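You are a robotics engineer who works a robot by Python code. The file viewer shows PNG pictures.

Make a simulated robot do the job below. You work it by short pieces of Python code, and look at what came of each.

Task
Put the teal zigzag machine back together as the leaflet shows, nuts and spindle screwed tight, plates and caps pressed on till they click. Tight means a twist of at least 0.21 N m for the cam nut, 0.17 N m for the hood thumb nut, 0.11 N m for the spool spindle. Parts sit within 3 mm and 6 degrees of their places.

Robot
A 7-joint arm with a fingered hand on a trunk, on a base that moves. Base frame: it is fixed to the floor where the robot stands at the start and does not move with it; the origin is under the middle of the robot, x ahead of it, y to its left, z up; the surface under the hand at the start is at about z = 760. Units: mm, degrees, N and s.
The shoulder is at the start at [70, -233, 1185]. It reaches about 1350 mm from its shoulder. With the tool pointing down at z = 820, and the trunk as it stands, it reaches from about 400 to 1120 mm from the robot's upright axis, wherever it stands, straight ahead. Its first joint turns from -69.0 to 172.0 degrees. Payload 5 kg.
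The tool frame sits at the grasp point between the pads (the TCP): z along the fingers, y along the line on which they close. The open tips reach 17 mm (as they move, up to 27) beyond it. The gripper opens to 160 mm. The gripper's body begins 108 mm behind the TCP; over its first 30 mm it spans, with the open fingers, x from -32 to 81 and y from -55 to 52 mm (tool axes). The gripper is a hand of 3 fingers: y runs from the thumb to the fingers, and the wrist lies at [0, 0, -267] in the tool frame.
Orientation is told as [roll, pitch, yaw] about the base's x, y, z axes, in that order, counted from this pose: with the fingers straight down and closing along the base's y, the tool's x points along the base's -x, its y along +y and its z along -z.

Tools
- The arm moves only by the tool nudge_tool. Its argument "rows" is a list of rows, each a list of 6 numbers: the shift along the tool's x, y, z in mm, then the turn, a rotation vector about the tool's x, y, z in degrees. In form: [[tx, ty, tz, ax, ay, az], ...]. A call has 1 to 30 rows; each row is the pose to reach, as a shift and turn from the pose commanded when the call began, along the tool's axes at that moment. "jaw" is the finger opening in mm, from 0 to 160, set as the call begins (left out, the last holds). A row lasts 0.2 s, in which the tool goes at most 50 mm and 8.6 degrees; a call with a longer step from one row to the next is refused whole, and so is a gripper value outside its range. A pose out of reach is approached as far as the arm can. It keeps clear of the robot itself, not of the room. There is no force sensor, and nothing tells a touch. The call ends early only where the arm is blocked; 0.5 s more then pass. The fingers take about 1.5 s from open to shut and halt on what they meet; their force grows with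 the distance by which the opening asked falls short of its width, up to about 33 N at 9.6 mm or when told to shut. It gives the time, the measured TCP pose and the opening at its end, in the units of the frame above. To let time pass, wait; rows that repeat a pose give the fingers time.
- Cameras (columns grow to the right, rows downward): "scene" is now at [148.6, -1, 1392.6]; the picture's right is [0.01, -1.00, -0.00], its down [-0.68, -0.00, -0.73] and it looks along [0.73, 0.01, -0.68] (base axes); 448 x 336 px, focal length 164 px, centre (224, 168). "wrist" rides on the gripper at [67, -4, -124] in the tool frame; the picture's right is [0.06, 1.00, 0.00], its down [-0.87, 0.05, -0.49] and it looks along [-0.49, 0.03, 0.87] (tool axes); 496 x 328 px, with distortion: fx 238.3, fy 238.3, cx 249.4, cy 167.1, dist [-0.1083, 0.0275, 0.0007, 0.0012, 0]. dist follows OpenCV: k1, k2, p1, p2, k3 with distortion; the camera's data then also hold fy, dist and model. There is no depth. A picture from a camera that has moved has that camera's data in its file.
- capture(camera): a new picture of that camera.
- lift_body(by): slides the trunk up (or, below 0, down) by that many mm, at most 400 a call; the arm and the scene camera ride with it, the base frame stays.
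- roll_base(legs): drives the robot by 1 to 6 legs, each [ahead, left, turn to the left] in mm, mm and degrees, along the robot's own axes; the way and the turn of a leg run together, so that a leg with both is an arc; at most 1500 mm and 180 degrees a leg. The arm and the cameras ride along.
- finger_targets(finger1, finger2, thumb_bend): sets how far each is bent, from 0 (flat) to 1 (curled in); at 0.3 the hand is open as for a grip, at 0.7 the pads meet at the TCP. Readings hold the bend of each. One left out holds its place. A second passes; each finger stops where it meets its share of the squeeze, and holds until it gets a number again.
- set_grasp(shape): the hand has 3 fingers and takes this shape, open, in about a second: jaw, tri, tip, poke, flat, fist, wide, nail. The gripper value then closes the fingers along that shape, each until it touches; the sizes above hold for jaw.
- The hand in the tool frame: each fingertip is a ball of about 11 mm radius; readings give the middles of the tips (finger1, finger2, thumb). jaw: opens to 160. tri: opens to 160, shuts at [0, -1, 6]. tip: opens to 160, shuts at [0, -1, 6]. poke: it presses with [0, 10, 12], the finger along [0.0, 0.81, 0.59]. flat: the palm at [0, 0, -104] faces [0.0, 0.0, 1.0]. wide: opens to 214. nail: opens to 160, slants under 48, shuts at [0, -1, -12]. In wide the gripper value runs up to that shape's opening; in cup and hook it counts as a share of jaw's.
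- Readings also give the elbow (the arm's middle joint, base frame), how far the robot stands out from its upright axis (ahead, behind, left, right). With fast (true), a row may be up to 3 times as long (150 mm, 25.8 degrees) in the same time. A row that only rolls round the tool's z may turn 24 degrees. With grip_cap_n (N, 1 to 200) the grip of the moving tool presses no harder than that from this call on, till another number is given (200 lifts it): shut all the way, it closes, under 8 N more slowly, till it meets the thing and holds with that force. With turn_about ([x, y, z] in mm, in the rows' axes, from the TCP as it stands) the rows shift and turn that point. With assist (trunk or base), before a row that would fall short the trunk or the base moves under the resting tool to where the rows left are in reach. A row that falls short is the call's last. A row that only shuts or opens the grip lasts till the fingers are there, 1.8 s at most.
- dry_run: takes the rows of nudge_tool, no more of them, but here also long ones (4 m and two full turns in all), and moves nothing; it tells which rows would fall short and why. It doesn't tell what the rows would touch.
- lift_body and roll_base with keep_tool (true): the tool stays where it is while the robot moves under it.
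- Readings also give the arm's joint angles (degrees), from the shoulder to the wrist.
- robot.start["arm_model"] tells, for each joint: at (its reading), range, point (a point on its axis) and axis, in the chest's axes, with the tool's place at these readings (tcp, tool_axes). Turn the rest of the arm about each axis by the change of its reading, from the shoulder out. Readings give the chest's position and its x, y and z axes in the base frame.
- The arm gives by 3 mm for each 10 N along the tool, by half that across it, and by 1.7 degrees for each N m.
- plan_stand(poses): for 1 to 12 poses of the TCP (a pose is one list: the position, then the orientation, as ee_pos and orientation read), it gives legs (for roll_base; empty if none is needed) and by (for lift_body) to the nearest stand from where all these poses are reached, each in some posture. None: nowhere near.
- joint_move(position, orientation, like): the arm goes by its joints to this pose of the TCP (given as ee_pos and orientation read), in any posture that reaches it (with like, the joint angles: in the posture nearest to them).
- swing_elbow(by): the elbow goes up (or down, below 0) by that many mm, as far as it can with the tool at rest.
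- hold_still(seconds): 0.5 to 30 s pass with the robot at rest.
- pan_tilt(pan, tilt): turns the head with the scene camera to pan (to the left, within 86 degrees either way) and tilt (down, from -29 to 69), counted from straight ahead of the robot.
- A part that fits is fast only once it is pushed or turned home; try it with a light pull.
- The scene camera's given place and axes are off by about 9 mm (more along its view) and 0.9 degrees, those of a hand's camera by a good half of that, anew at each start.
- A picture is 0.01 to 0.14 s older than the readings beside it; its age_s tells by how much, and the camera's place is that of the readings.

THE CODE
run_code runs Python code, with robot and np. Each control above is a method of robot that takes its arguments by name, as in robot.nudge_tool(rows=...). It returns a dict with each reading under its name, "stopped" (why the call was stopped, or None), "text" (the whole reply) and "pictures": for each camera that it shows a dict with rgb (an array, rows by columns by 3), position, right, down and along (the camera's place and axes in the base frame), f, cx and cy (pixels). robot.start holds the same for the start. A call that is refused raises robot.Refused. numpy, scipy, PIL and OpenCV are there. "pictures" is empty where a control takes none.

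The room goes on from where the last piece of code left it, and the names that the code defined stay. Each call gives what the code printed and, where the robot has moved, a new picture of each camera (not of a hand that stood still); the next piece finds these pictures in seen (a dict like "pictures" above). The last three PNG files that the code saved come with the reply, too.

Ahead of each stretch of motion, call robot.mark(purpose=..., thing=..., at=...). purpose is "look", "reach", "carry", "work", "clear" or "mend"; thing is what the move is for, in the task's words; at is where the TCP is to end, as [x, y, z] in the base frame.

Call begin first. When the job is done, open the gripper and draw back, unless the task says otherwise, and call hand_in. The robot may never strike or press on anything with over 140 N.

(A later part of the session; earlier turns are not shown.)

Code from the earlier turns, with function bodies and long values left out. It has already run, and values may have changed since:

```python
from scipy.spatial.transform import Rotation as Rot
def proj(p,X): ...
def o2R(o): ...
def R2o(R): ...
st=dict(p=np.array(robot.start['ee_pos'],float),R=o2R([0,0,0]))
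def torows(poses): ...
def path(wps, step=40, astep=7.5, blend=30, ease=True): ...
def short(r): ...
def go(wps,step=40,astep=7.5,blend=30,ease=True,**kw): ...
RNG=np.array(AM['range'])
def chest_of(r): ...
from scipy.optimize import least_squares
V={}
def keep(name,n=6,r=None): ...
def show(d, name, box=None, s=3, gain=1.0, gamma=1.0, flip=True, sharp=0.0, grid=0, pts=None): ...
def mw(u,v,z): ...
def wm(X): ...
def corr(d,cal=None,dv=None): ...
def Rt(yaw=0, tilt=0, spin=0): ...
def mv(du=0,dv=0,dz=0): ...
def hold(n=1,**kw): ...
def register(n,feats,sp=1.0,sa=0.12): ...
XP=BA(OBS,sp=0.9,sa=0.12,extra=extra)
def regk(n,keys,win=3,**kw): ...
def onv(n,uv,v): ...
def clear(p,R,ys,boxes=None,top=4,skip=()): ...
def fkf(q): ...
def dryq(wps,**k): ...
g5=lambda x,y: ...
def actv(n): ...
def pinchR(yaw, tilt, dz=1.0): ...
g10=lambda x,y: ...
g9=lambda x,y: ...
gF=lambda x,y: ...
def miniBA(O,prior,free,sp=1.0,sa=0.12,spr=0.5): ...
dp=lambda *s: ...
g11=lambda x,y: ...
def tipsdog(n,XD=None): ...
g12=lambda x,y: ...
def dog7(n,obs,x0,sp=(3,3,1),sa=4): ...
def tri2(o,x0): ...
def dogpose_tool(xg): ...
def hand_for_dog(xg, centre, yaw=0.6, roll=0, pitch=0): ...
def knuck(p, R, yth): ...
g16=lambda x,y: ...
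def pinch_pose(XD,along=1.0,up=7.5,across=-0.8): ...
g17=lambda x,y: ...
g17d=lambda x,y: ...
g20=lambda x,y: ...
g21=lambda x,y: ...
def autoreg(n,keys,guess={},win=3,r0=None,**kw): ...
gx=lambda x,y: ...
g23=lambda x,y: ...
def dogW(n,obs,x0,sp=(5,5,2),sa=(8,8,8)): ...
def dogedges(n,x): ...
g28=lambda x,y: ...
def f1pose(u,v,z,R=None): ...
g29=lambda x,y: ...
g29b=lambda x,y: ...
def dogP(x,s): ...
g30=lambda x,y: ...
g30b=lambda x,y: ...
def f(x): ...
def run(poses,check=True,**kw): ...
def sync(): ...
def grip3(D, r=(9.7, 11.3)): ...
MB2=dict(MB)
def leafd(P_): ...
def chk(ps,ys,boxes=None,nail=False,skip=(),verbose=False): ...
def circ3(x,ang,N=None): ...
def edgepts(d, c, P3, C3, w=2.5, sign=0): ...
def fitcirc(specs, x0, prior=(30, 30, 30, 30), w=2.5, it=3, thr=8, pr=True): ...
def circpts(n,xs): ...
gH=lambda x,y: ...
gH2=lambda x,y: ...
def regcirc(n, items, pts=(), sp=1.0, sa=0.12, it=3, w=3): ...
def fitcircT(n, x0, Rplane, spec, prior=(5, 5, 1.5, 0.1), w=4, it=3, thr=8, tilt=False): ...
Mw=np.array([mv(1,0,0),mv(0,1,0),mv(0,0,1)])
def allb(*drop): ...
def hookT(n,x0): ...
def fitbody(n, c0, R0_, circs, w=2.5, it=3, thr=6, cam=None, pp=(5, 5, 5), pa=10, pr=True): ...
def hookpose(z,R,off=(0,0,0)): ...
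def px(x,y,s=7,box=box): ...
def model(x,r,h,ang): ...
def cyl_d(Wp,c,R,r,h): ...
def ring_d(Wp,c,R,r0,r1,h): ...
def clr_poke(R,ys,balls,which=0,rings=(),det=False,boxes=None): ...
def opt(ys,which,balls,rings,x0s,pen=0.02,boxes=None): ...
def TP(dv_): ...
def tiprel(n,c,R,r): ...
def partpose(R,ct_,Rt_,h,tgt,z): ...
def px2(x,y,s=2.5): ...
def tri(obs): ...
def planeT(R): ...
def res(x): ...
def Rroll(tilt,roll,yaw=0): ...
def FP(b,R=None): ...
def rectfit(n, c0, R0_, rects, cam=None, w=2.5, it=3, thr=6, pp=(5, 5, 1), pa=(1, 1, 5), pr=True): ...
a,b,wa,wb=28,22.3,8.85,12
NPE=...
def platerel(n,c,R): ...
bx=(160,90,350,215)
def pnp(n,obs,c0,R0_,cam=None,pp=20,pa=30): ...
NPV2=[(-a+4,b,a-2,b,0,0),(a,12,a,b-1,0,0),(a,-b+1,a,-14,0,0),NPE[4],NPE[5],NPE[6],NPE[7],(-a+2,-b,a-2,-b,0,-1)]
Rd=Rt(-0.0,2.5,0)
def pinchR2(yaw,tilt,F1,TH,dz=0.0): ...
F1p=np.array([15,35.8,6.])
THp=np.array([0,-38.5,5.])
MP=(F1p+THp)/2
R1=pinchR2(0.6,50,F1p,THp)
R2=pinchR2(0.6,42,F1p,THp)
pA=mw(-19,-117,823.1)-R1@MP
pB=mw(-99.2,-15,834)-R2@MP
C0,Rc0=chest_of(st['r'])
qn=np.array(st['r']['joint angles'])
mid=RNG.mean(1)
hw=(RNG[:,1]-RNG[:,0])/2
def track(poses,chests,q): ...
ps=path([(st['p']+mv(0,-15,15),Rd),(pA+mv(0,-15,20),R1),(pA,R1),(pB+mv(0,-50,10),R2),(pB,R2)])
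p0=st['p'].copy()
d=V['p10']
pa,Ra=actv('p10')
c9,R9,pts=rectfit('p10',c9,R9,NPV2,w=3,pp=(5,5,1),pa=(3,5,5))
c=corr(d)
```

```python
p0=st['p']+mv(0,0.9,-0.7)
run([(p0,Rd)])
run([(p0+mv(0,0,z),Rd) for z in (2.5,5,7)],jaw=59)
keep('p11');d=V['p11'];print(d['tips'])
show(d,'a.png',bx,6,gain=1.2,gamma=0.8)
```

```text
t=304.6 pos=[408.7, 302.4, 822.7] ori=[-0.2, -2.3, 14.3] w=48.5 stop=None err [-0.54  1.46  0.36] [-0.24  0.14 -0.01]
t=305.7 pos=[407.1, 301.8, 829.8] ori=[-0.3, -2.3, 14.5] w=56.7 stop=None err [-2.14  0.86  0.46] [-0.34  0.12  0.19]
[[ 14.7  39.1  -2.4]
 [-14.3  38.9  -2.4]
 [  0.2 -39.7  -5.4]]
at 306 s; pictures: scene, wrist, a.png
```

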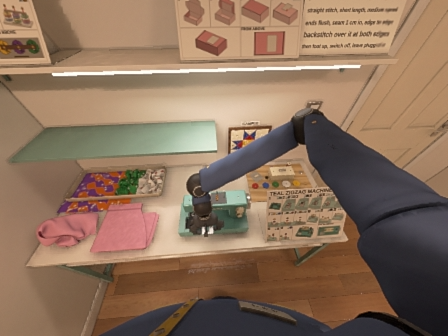

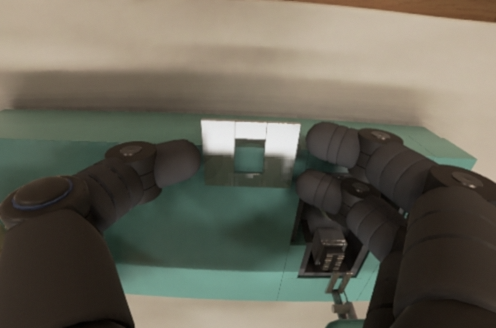

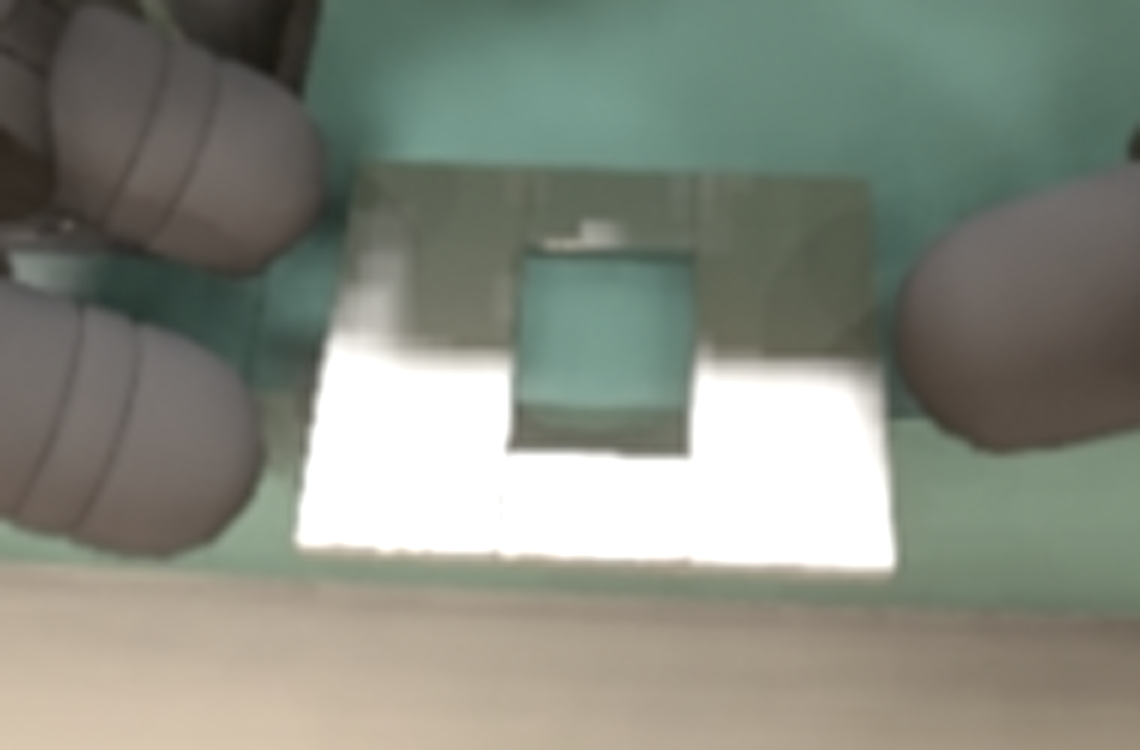

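```python
regk('p11',['bedFL','nBR','wBR'],win=2)
cP,RPl,pts=rectfit('p11',mw(-19.5,-99.8,824.3),Mw.T,[NPE[0],NPE[1],NPE[2],(-a+2,-b,a-2,-b,0,-1),NPE[4],NPE[5],NPE[6],NPE[7]],cam=corr(V['p11']),w=3.5,pp=(5,5,0.2),pa=(0.05,0.05,5))
print('plate',wm(cP).round(2),np.degrees(np.arctan2((Mw@RPl)[1,0],(Mw@RPl)[0,0])))
robot.mark(purpose='reach',thing='needle plate',at=list(pA))
go([(st['p']+mv(0,-3,14),Rd),(st['p']+mv(0,-28,32),Rt(0,14,0))],step=18,blend=6)
st['r']=robot.set_grasp(shape='jaw');print(short(st['r']),st['r']['fingertips'])
st['r']=robot.roll_base(legs=[[-200,0,0]],keep_tool=True);print(st['r']['text']);sync()
```

```text
p11 dv [ 0.21  0.18  0.79  0.12  0.05 -0.07] res [ 0.2  0.5  0.3  0.  -1.5 -0.7]
p11 d [-0.48 -0.54  0.15  0.13 -0.03  0.59] n [34, 25, 20, 34, 13, 13, 9, 9] res [-0.12, 0.1, 0.15, -0.15, 0.2, 0.02, 0.17, 0.22]
plate [ -19.98 -100.34  824.45] 0.5914904775800548
t=307.0 pos=[382.7, 293.7, 862.0] ori=[0.2, -13.7, 14.2] w=58.9 stop=None err [ 0.59 -0.32  0.66] [ 0.11  0.34 -0.05]
t=307.9 pos=[382.7, 294.0, 861.9] ori=[0.0, -14.1, 14.4] w=158.4 stop=None [[15.4, 88.6, 6.0], [-14.8, 88.9, 6.4], [0.6, -90.5, 5.9]]
time_s: 312.4
ee_pos: [383.5, 295.3, 861.1]
orientation: [0.0, -14.0, 14.4]
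gripper_width: 159.0
shape: jaw
bend: [0.3, 0.3, 0.3]
fingertips: [[14.7, 91.2, 6.5], [-15.4, 89.7, 6.0], [-0.7, -92.0, 5.5]]
joint angles: [84.7, 9.9, -117.7, 103.1, -62.4, -25.8, 87.3]
elbow: [413.0, -88.6, 1410.3]
trunk travel left (down, up): [-870.0, 70.0]
robot x, y, heading: [-255.1, 97.2, 10.0]
stands out: [707.0, 280.0, 280.0, 381.0]
chest position: [-247.0, 94.5, 1479.2]
chest axes: [[0.9846, 0.1746, -0.0047], [-0.1746, 0.9846, 0.0019], [0.005, -0.001, 1.0]]
head pan, tilt: [0.0, 47.9]
sync [-0.6 -0.9  0.2] [0.2 0.2 0.2]
at 312 s; pictures: scene, wrist
```

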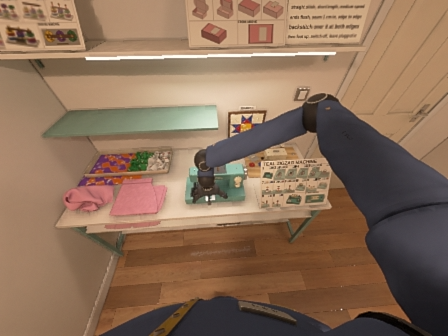

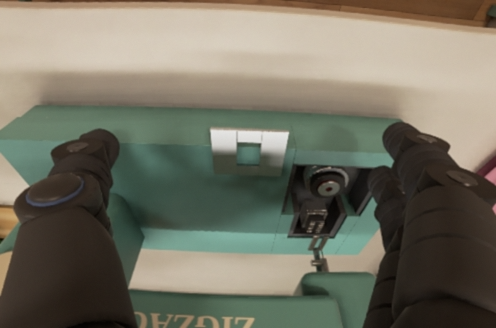

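```python
keep('p12');regk('p12',['bedFL','wFR','wFL','nBR','nBL'],win=2)
d=V['p12'];pa,Ra=actv('p12');print('act',wm(pa).round(2),'cmd',wm(st['p']).round(2),'meas',wm(d['meas'][0]).round(2))
R1=pinchR2(0.6,52,F1p,THp);R2=pinchR2(0.6,43,F1p,THp)
pA=mw(-19.8,-117.5,823.1)-R1@MP;pB=mw(-99.2,-14.5,834)-R2@MP
OFF=st['p']-pa
W=[(pA+OFF+mv(0,-16,22),R1),(pA+OFF+mv(0,-8,7),R1)]
ps=path(W,step=20,astep=7,blend=6);chk(ps,(60,60,-60),boxes=MB2);chk(ps[:3],(90,90,-90),boxes=MB2)
print(dryq(W+[(pA,R1),(pA+mv(0,0,25),R1),(pB+mv(0,-50,10),R2),(pB,R2)]))
```

```text
p12 dv [ 0.06 -1.02  0.9  -0.02 -0.01  0.12] res [ 1.4 -1.8 -0.4  0.5 -1.4  0.3 -0.1 -0.1  2.  -0. ]
act [ -18.88 -128.94  860.95] cmd [ -18.5  -128.95  861.27] meas [ -19.22 -128.16  861.1 ]
8 rows [(9.6, 'bedR', 'th0', 7), (11.0, 'bedF', 'f10', 7), (24.9, 'ledF', 'f10', 7), (29.7, 'ledR', 'f10', 7), (42.6, 'floor', 'f10', 7), (53.3, 'bedL', 'f10', 7), (54.4, 'table', 'th0', 7)]
3 rows [(26.7, 'bedR', 'th0', 2), (28.7, 'bedF', 'f20', 0), (35.6, 'ledF', 'f20', 0), (40.5, 'bedL', 'f20', 0), (43.2, 'ledL', 'f20', 0), (55.0, 'ledR', 'f20', 0), (61.2, 'floor', 'f20', 0)]
ok
at 312 s; pictures: scene, wrist
```

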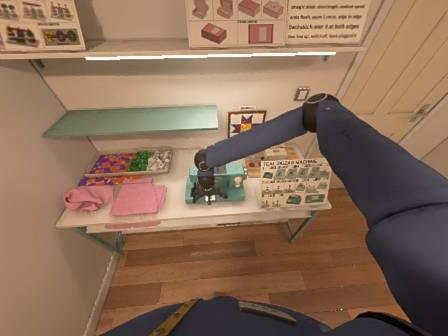

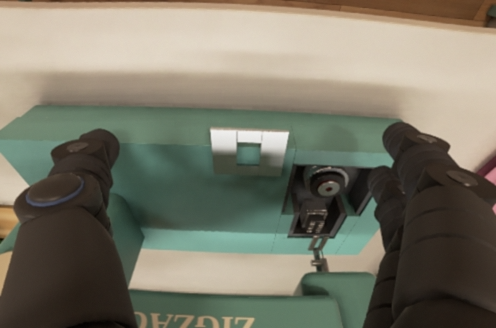

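```python
run(ps,jaw=68,grip_cap_n=200)
keep('p13');d=V['p13'];print(d['tips'],st['r']['joint angles'])
c=corr(d);pts=np.vstack([proj(c,cP+RPl@np.array([x_,y_,z_])) for x_ in (-a,a) for y_ in (-b,b) for z_ in (0,-2.4)]+[proj(c,XP[k]) for k in ('bedFL','seamR','seamL','wFR','wFL','nBR','nBL','fL','fR')])
show(d,'a.png',(120,90,420,240),4.5,gain=1.3,gamma=0.8,pts=pts)
```

```text
t=314.6 pos=[387.1, 296.3, 839.7] ori=[15.3, -50.5, -3.6] w=64.9 stop=None err [ 0.67  0.29 -0.1 ] [ 0.25 -0.09 -0.1 ]
[[ 15.3  41.7   5.8]
 [-15.3  42.    5.8]
 [  0.1 -45.2   5.1]] [73.5, 6.3, -124.3, 106.7, -69.1, -77.9, 113.3]
at 315 s; pictures: scene, wrist, a.png
```

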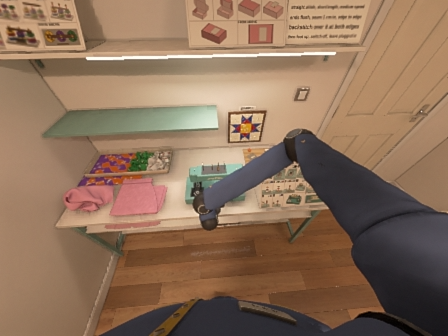

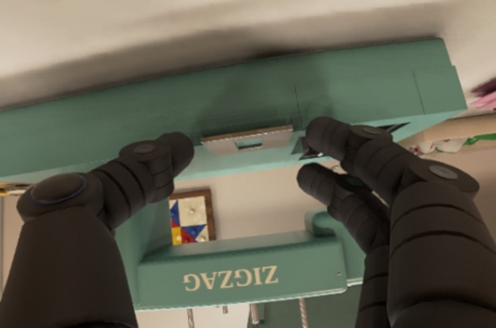

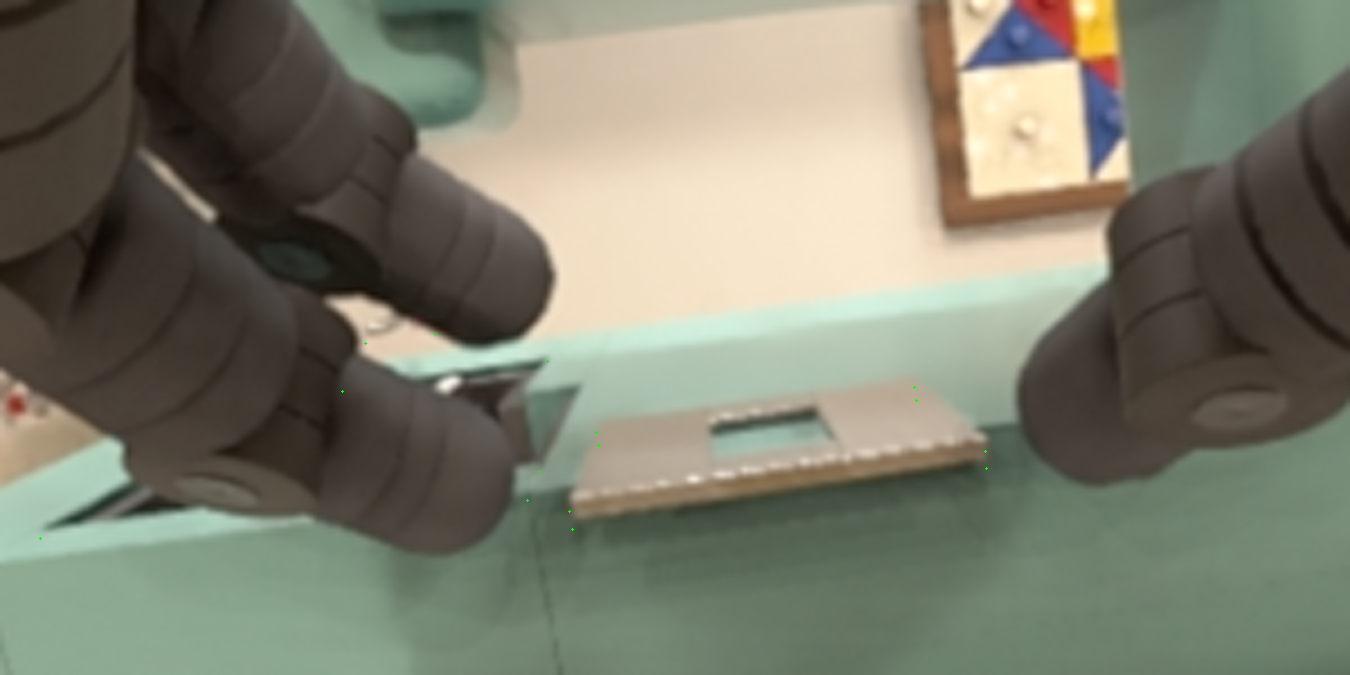

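```python
bx=(120,90,420,240);q=lambda x,y:px(x,y,4.5,bx)
register('p13',[(XP['nBR'],q(547,359)),(XP['wBR'],q(581,384)),(XP['wFR'],q(540,464)),(XP['seamR'],q(532,493)),(XP['wFL'],q(46,527))])
pa,Ra=actv('p13');print('act',wm(pa).round(2),'cmd',wm(st['p']).round(2),'meas',wm(d['meas'][0]).round(2))
c=corr(d)
for nm_,xy,uv,v_ in [('FLtop',-a,q(571,494),None),('FRtop',a,q(987,436),None),('FLbot',-a,q(573,517),None),('FRbot',a,q(985,459),None)]:
    v_=wm(cP+RPl@np.array([xy,-b,0]))[1];print(nm_,wm(onv('p13',uv,v_)).round(2) if np.size(onv('p13',uv,v_))==3 else onv('p13',uv,v_), onv('p13',uv,v_))
print('tips',[wm(pa+Ra@t).round(1).tolist() for t in d['tips']])
show(d,'a.png',(190,115,305,160),11,gain=1.5,gamma=0.8,sharp=0.5)
```

```text
p13 dv [-1.83 -0.19 -0.52 -0.06 -0.01 -0.03] res [-0.2  0.2 -0.3  0.1 -0.2 -0.1  0.7  0.2  0.1 -0.8]
act [ -19.36 -126.79  839.72] cmd [ -19.18 -125.15  839.8 ] meas [ -19.3  -124.43  839.7 ]
FLtop [ 279.56 -649.21  825.65] [ -47.6  -122.93  825.65]
FRtop [ 293.01 -594.13  825.42] [   9.09 -122.35  825.42]
FLbot [ 279.51 -649.43  822.46] [ -47.83 -122.93  822.46]
FRbot [ 292.86 -594.68  822.24] [   8.52 -122.35  822.24]
tips [[-63.3, -127.1, 831.3], [-57.7, -108.6, 855.0], [24.8, -127.5, 829.0]]
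at 315 s; pictures: a.png
```

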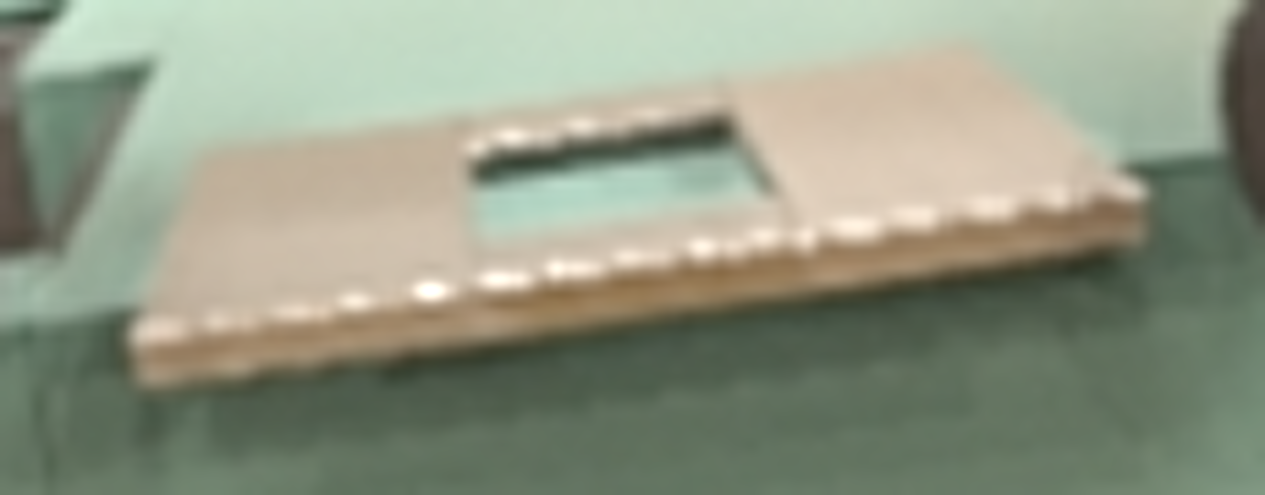

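```python
p0=st['p'].copy()
run([(p0+mv(0.7,3,-3.5),R1),(p0+mv(1.3,6.5,-6),R1),(p0+mv(1.4,8.7,-6.3),R1)])
keep('p14');d=V['p14']
c=corr(d,None,V['p13']['dv']);pts=np.vstack([proj(c,mw(x_,y_,z_)) for x_,y_ in ((-47.7,-122.9),(8.8,-122.35)) for z_ in (825.5,822.3)]+[proj(c,XP[k]) for k in ('seamR','wFR','wFL','nBR','wBR')])
show(d,'a.png',(160,110,350,190),7,gain=1.4,gamma=0.8,pts=pts);print(d['tips'])
```

```text
t=315.6 pos=[393.9, 296.5, 833.4] ori=[15.5, -50.6, -3.6] w=68.0 stop=None err [-1.31 -0.3  -0.1 ] [ 0.37 -0.2   0.05]
[[ 15.5  44.    6. ]
 [-15.4  43.8   6.2]
 [ -0.1 -45.8   5.2]]
at 316 s; pictures: scene, wrist, a.png
```

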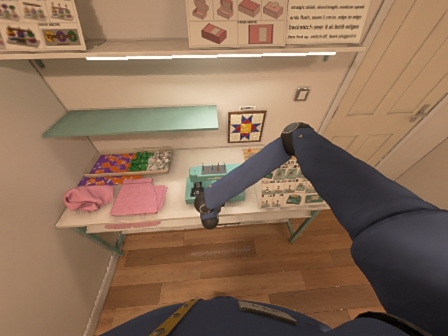

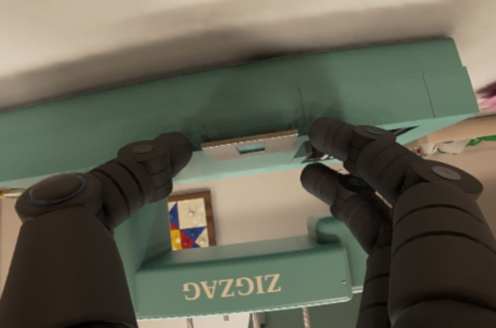

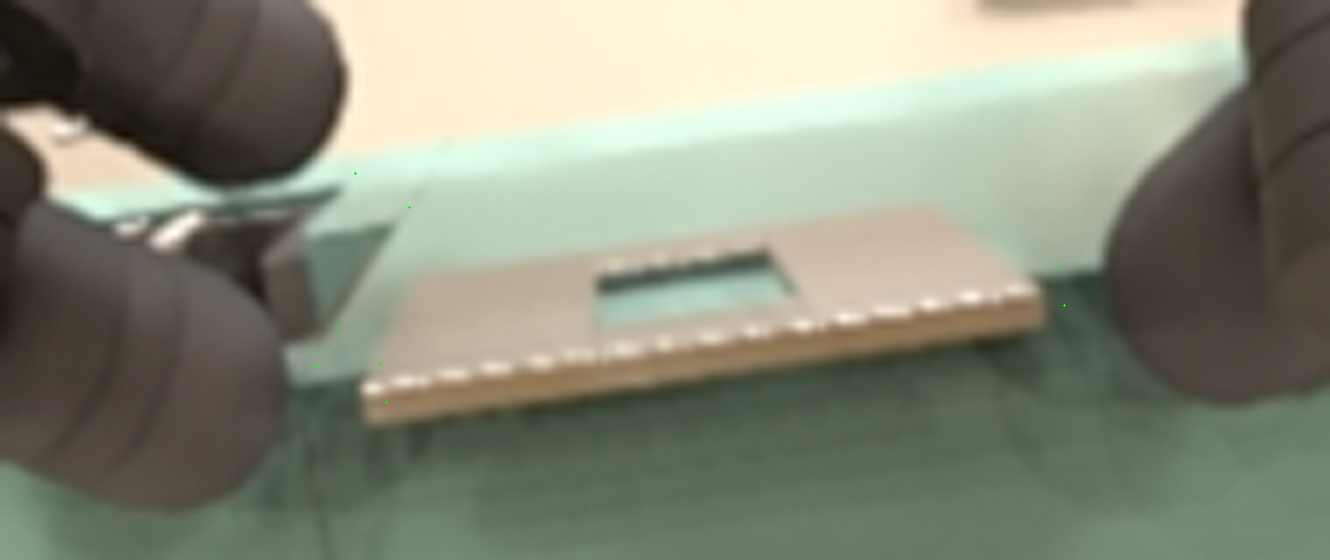

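```python
bx=(160,110,350,190);q=lambda x,y:px(x,y,7,bx)
TH_=3.1;a2=28.15
def plate_pnp(n,obs,c0,R,pp=20,pa=0.7):
    return pnp(n,obs,c0,R,pp=pp,pa=pa)
RPt=R1.T@Mw.T@Rot.from_euler('z',0.6,degrees=True).as_matrix()
obs=[((-a2,-b,0),q(361,386)),((a2,-b,0),q(1043,286)),((-a2,-b,-TH_),q(365,426)),((a2,-b,-TH_),q(1042,325)),((-a2,b,0),q(413,276)),((a2,b,0),q(932,203))]
cT,RT_=plate_pnp('p14',obs,MP+RPt@np.array([0,17,1.5]),RPt)
for t in (np.array([15.2,35.8,6]),np.array([0,-38.5,5.1])): print('closed tip in plate axes',(RT_.T@(t-cT)).round(2))
```

```text
p14 [-0.23  1.39  2.49 -0.57 -0.38 -0.15] res [ 0.2 -0.2  0.2 -0.3 -0.1  0.3 -0.5  0.1 -0.1  0.   0.3  0.1]
closed tip in plate axes [-36.54 -19.48  -0.48]
closed tip in plate axes [ 39.3  -19.07  -0.88]
at 316 s; pictures: none, as the robot has not moved
```

```python
go([(st['p']+mv(-0.2,1.9,-0.8),R1)])
hold(1,jaw=49)
print(st['r']['fingertips'])
keep('p15');d=V['p15']
show(d,'a.png',bx,7,gain=1.4,gamma=0.8)
```

```text
t=316.0 pos=[394.0, 296.7, 833.3] ori=[15.6, -50.4, -3.7] w=68.3 stop=None err [-3.   -0.76  0.6 ] [ 0.44 -0.    0.03]
t=316.7 pos=[393.3, 296.4, 831.6] ori=[15.7, -50.2, -4.0] w=60.1 stop=None err [-3.7  -1.06 -1.1 ] [ 0.52  0.19 -0.2 ]
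[[15.0, 43.1, 5.7], [-14.3, 36.9, 6.3], [-0.2, -42.9, 5.0]]
at 317 s; pictures: scene, wrist, a.png
```

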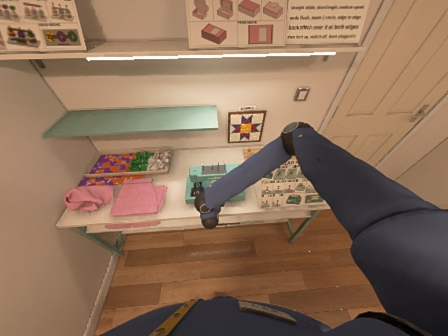

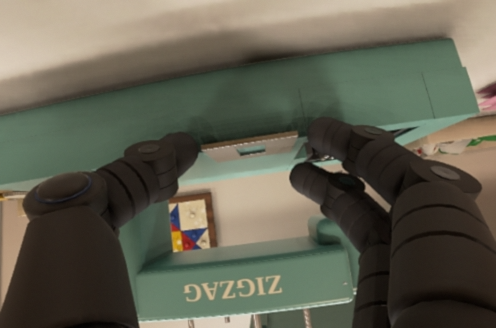

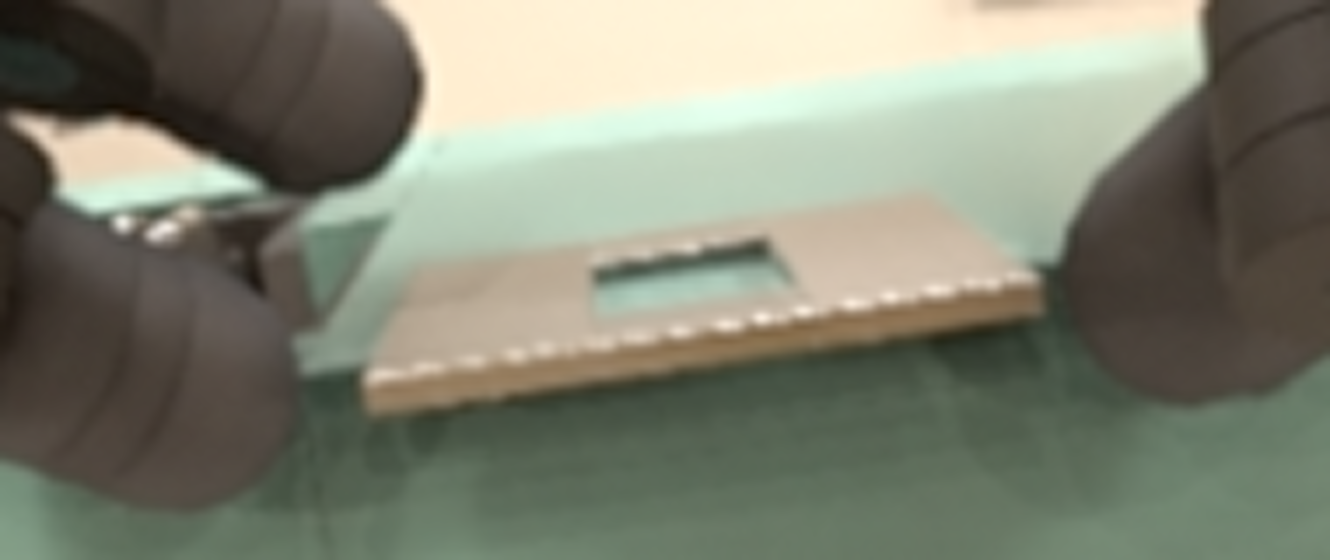

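```python
robot.mark(purpose='mend',thing='needle plate',at=list(st['p']+mv(0,-4.5,0.8)))
go([(st['p']+mv(0,-4.5,0.8),R1)],jaw=66)
keep('p16');d=V['p16'];print(d['tips'])
show(V['p14'],'a.png',(295,148,345,172),24,gain=1.5,gamma=0.8,sharp=0.5)
show(V['p16'],'b.png',(295,148,345,172),24,gain=1.5,gamma=0.8,sharp=0.5)
show(d,'c.png',bx,7,gain=1.4,gamma=0.8)
print([ (n,wm(V[n]['position']).round(0).tolist()) for n in V if wm(V[n]['position'])[0]<30 and wm(V[n]['position'])[2]<930])
```

```text
t=317.4 pos=[393.0, 296.4, 832.1] ori=[15.4, -50.6, -3.6] w=66.4 stop=None err [ 0.36  0.05 -1.4 ] [ 0.3  -0.19 -0.02]
[[ 15.   43.1   5.7]
 [-15.3  43.3   5.5]
 [  0.1 -45.6   5.4]]
[('b7', [-94.0, -144.0, 924.0]), ('b8', [-93.0, -146.0, 924.0]), ('b9', [-88.0, -156.0, 918.0]), ('b10', [-82.0, -150.0, 910.0]), ('c6', [-93.0, -148.0, 924.0]), ('n10', [29.0, -158.0, 870.0]), ('n11', [18.0, -159.0, 864.0]), ('n12', [18.0, -158.0, 846.0]), ('n13', [16.0, -159.0, 845.0]), ('n14', [18.0, -158.0, 858.0]), ('n15', [18.0, -153.0, 847.0]), ('n16', [18.0, -153.0, 847.0]), ('n17', [4.0, -179.0, 880.0]), ('n18', [5.0, -172.0, 853.0]), ('n19', [5.0, -172.0, 854.0]), ('n20', [6.0, -171.0, 865.0]), ('n21', [-142.0, -176.0, 874.0]), ('n22', [-135.0, -156.0, 854.0]), ('n23', [-136.0, -132.0, 856.0]), ('n24', [-138.0, -130.0, 857.0]), ('n25', [-137.0, -130.0, 854.0]), ('n26', [-137.0, -130.0, 857.0]), ('n27', [-136.0, -129.0, 853.0]), ('n28', [-138.0, -129.0, 854.0]), ('n29', [-141.0, -169.0, 858.0]), ('n30', [-139.0, -119.0, 851.0]), ('n31', [-134.0, -122.0, 849.0]), ('n32', [-132.0, -124.0, 847.0]), ('n33', [-128.0, -136.0, 845.0]), ('n34', [-131.0, -135.0, 847.0]), ('h11', [-94.0, -146.0, 928.0]), ('h12', [-95.0, -145.0, 924.0]), ('h15', [-147.0, -143.0, 927.0]), ('h16', [-154.0, -148.0, 907.0]), ('c7',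 [-94.0, -148.0, 924.0]), ('p13', [-25.0, -263.0, 864.0]), ('p14', [-25.0, -257.0, 858.0]), ('p15', [-24.0, -257.0, 857.0]), ('p16', [-24.0, -258.0, 858.0])]
at 317 s; pictures: scene, wrist, a.png, b.png, c.png
```

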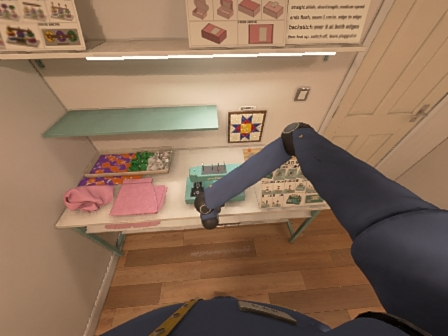

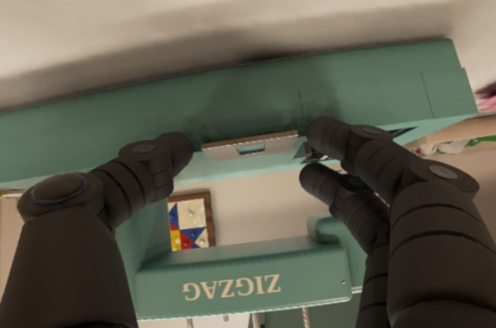

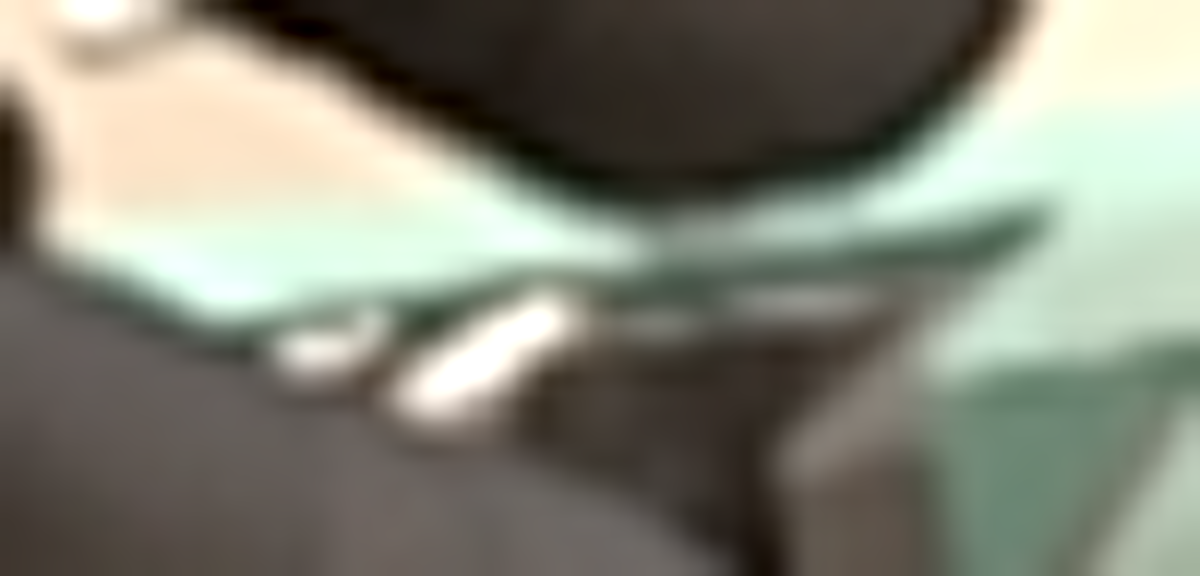

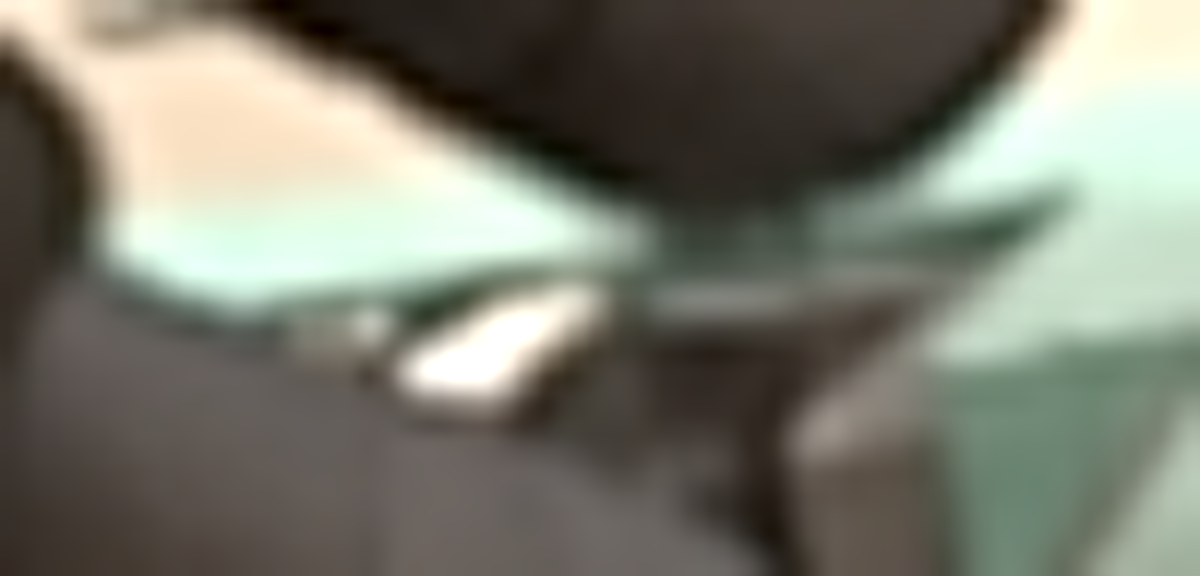

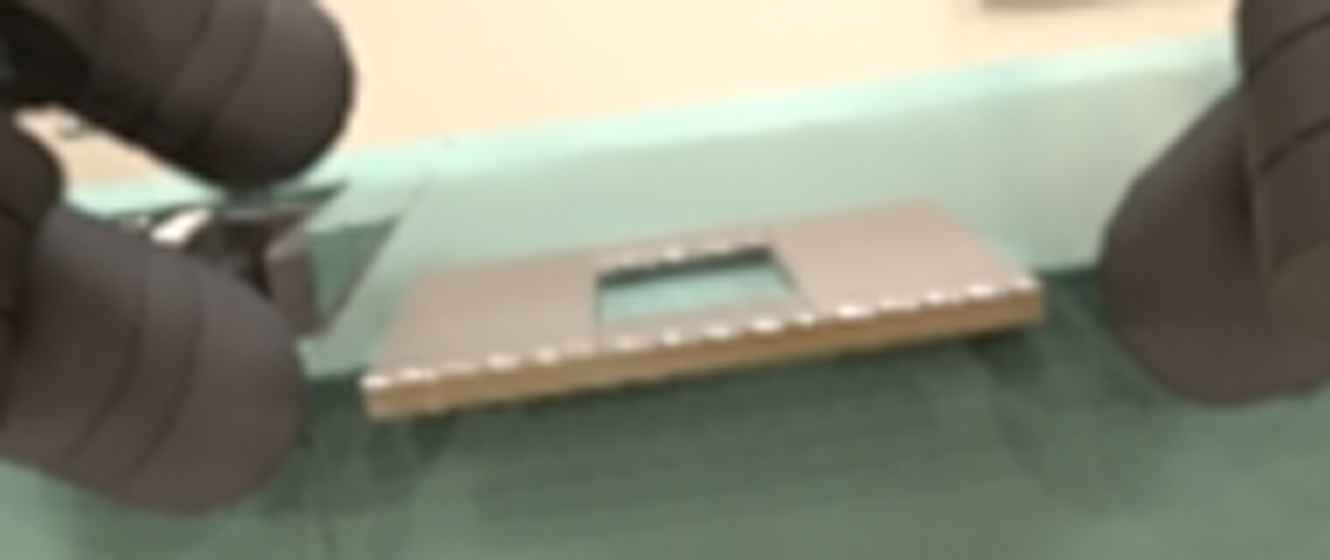

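```python
q=lambda x,y:px(x,y,7,bx)
obs=[((-a2,-b,0),q(362,380)),((a2,-b,0),q(1044,281)),((-a2,-b,-TH_),q(367,420)),((a2,-b,-TH_),q(1044,321)),((-a2,b,0),q(415,272)),((a2,b,0),q(932,199))]
cT,RT_=plate_pnp('p16',obs,cT,RPt)
for t in (np.array([15.2,35.8,6]),np.array([0,-38.5,5.1])): print('closed tip in plate axes',(RT_.T@(t-cT)).round(2))
R3=pinchR2(0.6,63,F1p,THp);R4=pinchR2(0.6,44,F1p,THp)
mid0=st['p']+R1@MP
pC=mid0+mv(0,1.0,1.5)-R3@MP;pB=mw(-99.2,-12,838)-R4@MP
print(dryq([(pC,R3),(pC+mv(0,0,25),R3),(pB+mv(0,-50,16),R4),(pB,R4)]))
print(clear(pC,R3,(43,43,-45),boxes=MB2),clear(pB,R4,(36,36,-38.5),boxes=MB2,top=8),clear(pB,R4,(44,44,-46),boxes=MB2,top=6))
```

```text
p16 [-0.45 -0.09 -0.04 -0.55 -0.31 -0.17] res [ 0.1 -0.2  0.2 -0.4 -0.1  0.2 -0.3  0.2 -0.   0.1  0.1  0. ]
closed tip in plate axes [-36.72 -19.71  -0.88]
closed tip in plate axes [ 39.13 -19.29  -1.19]
ok
[(0.6, 'bedR', 'th0'), (3.1, 'bedF', 'f10'), (17.7, 'ledF', 'f10'), (17.7, 'ledR', 'f10')] [(3.1, 'head', 'f21'), (3.8, 'bedNR', 'th0'), (4.5, 'bedR', 'th0'), (5.7, 'bedNL', 'f10'), (6.1, 'bedL', 'f10'), (8.2, 'ledR', 'th0'), (8.7, 'ledNR', 'th0'), (9.7, 'ledL', 'f10')] [(2.5, 'bedR', 'th0'), (2.8, 'bedNR', 'th0'), (6.8, 'bedL', 'f10'), (6.8, 'ledR', 'th0'), (7.3, 'bedNL', 'f10'), (7.3, 'head', 'f22')]
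at 317 s; pictures: scene, wrist
```

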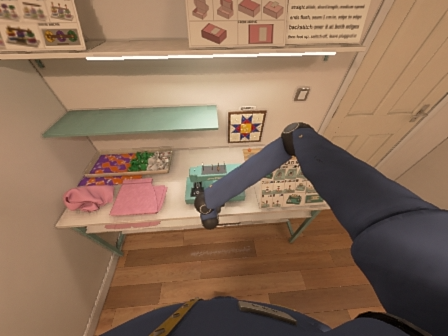

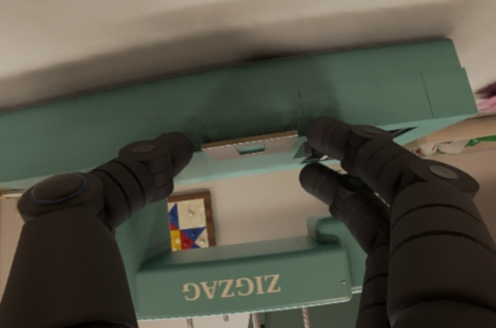

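```python
robot.mark(purpose='reach',thing='needle plate',at=list(pC))
def MPpose(m,R): return (m-R@MP,R)
run([MPpose(mid0+mv(0,-1,0.8),pinchR2(0.6,57,F1p,THp)),MPpose(mid0+mv(0,-0.3,0.8),pinchR2(0.6,62,F1p,THp)),MPpose(mid0+mv(0,0.8,0.7),R3)])
keep('p17');d=V['p17'];print(d['tips'])
show(d,'a.png',bx,7,gain=1.4,gamma=0.8,sharp=0.4)
```

```text
t=318.5 pos=[391.9, 295.8, 833.9] ori=[21.9, -60.7, -9.3] w=66.0 stop=None err [ 0.23 -0.29 -0.2 ] [ 0.02  0.01 -0.31]
[[ 15.   44.6   5.6]
 [-15.3  43.3   5.5]
 [ -0.9 -45.2   5.3]]
at 318 s; pictures: scene, wrist, a.png
```

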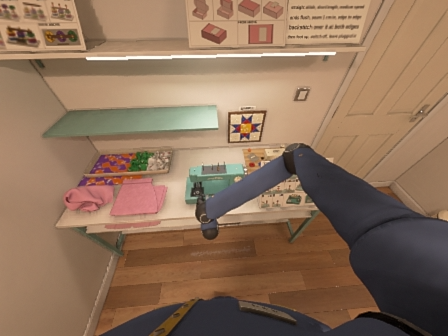

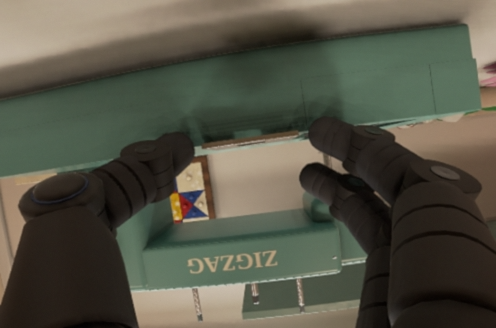

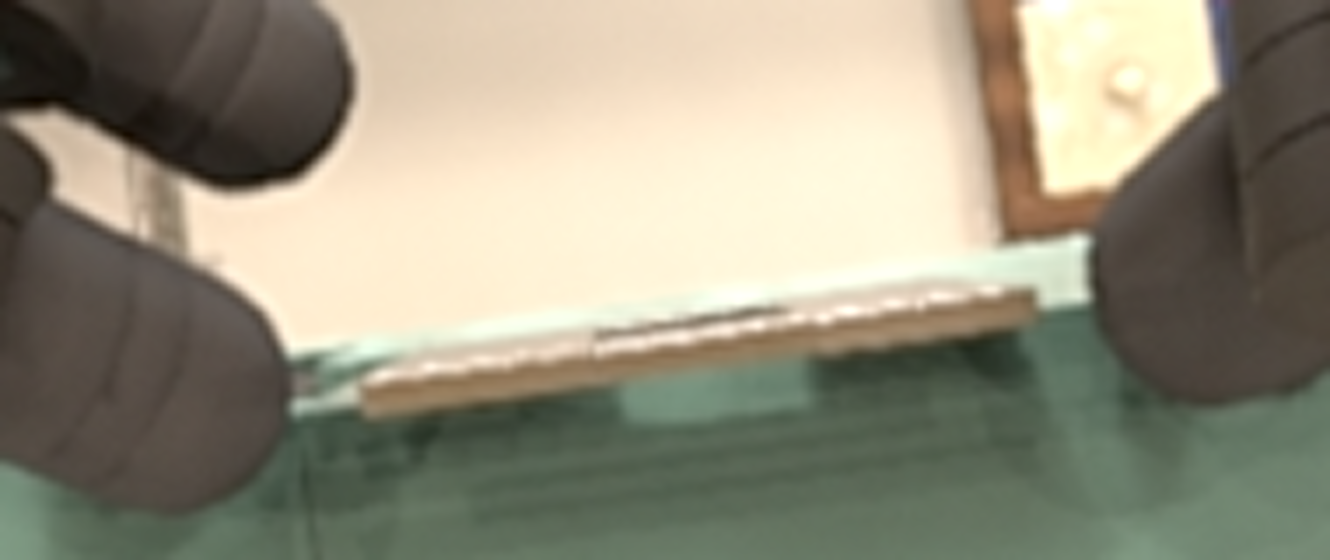

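```python
RPt=o2R(st['r']['orientation']).T@Mw.T@Rot.from_euler('z',0.6,degrees=True).as_matrix()
obs=[((-a2,-b,0),q(359,380)),((a2,-b,0),q(1036,286)),((-a2,-b,-TH_),q(363,420)),((a2,-b,-TH_),q(1036,324))]
cT,RT_=plate_pnp('p17',obs,MP+RPt@np.array([0,18,0]),RPt,pa=0.3)
for t in (np.array([15.2,35.8,6]),np.array([-0.3,-38.5,5.1])): print('closed tip in plate axes',(RT_.T@(t-cT)).round(2))
for t in d['tips']: print((RT_.T@(t-cT)).round(2))
```

```text
p17 [-1.12  1.9   2.31  0.    0.01  0.  ] res [ 0.1 -0.2  0.3 -0.1 -0.1  0.2 -0.4  0.1]
closed tip in plate axes [-36.29 -20.6   -0.44]
closed tip in plate axes [ 39.61 -20.7   -0.07]
[-44.87 -20.13   1.52]
[-37.52  -6.8   27.75]
[ 46.3  -20.81  -0.86]
at 318 s; pictures: none, as the robot has not moved
```

```python
go([(st['p']+mv(0,2.1,0.8),R3)])
hold(1,jaw=49)
keep('p18');d=V['p18'];print(d['tips'])
show(d,'a.png',bx,7,gain=1.4,gamma=0.8,sharp=0.4)
```

```text
t=318.9 pos=[392.4, 295.9, 834.0] ori=[21.8, -60.7, -9.4] w=66.1 stop=None err [-1.31 -0.7  -0.9 ] [-0.03  0.02 -0.5 ]
t=319.6 pos=[392.1, 296.1, 834.7] ori=[21.5, -60.9, -9.3] w=57.8 stop=None err [-1.61 -0.5  -0.2 ] [-0.21 -0.16 -0.66]
[[ 14.6  38.7   6.3]
 [-14.8  37.1   6.5]
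 [  0.5 -41.6   5.2]]
at 320 s; pictures: scene, wrist, a.png
```

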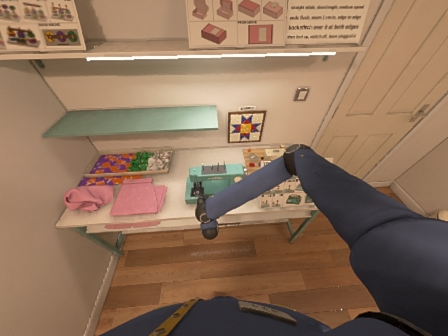

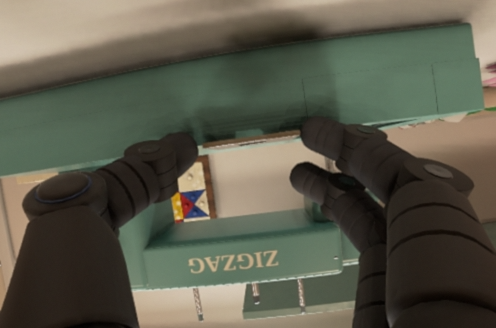

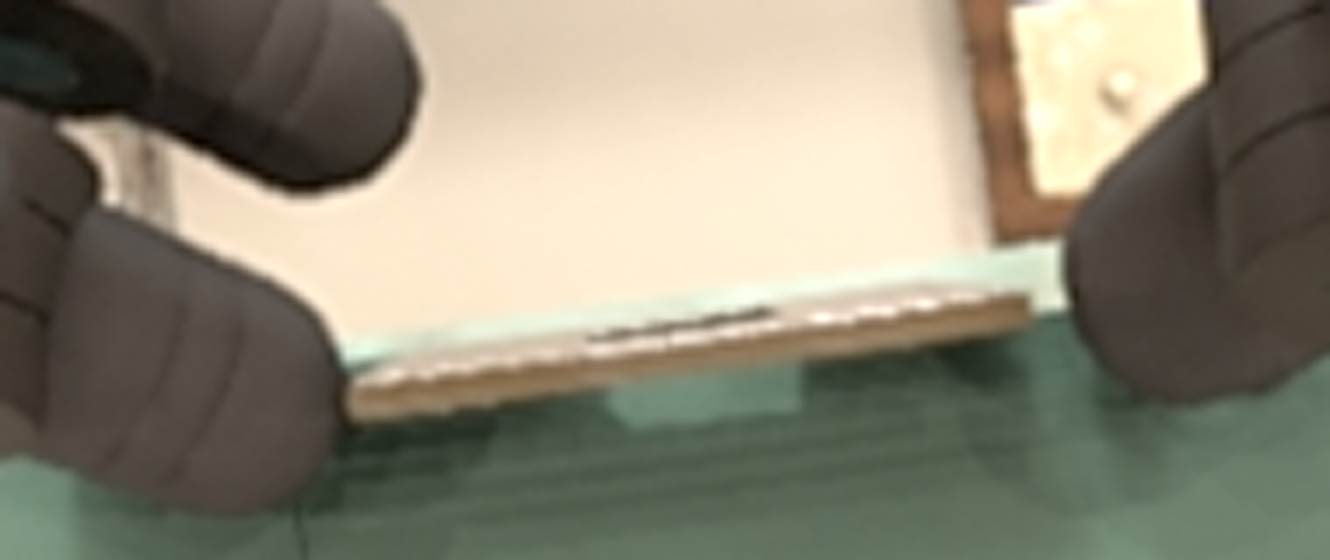

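```python
run([(st['p']+mv(0,-2.3,0),R3)]*2)
keep('p19');d=V['p19'];print(d['tips'])
show(d,'a.png',bx,7,gain=1.4,gamma=0.8,sharp=0.4)
```

```text
t=320.5 pos=[391.8, 296.3, 834.3] ori=[21.9, -60.8, -9.4] w=49.3 stop=None err [ 0.32  0.26 -0.6 ] [ 0.   -0.09 -0.41]
[[ 14.6  36.6   6. ]
 [-15.2  29.    6. ]
 [ -0.2 -37.2   4. ]]
at 321 s; pictures: scene, wrist, a.png
```

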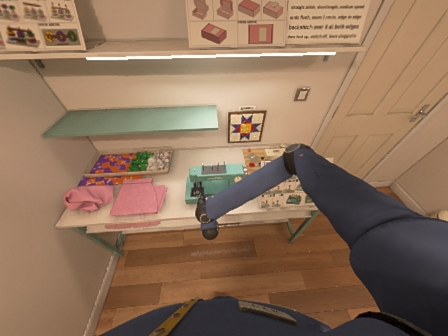

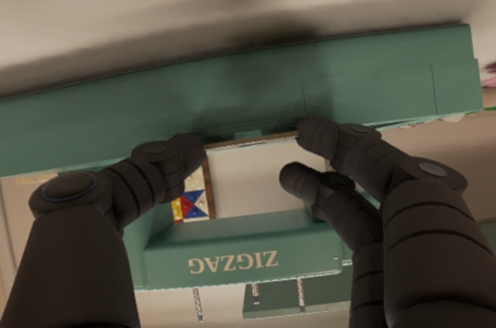

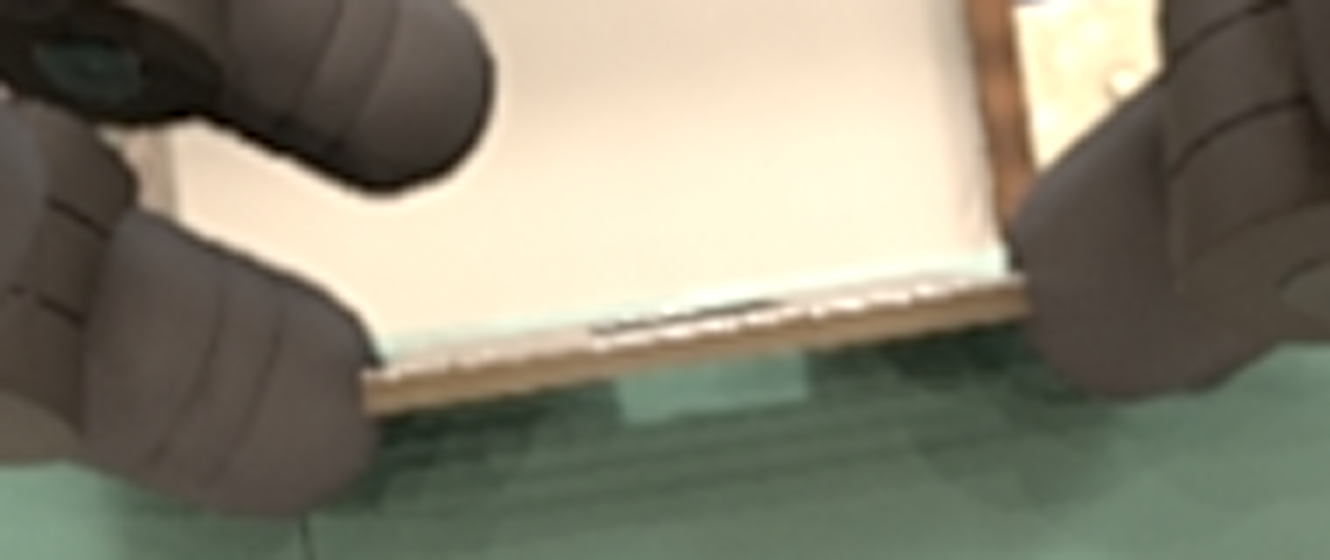

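```python
robot.mark(purpose='carry',thing='needle plate',at=list(pB))
p0=st['p'].copy()
run([(p0+mv(0,-0.3,z),R3) for z in (2,5,10)])
keep('p20');d=V['p20'];print(d['tips'])
show(d,'a.png',bx,7,gain=1.4,gamma=0.8,sharp=0.4)
```

```text
t=322.4 pos=[391.6, 295.3, 845.0] ori=[22.2, -60.8, -9.3] w=48.3 stop=None err [ 0.41 -0.66  0.1 ] [ 0.15 -0.11 -0.05]
[[ 15.6  35.7   7.5]
 [-15.   31.2   6.2]
 [  0.1 -37.7   5.3]]
at 322 s; pictures: scene, wrist, a.png
```

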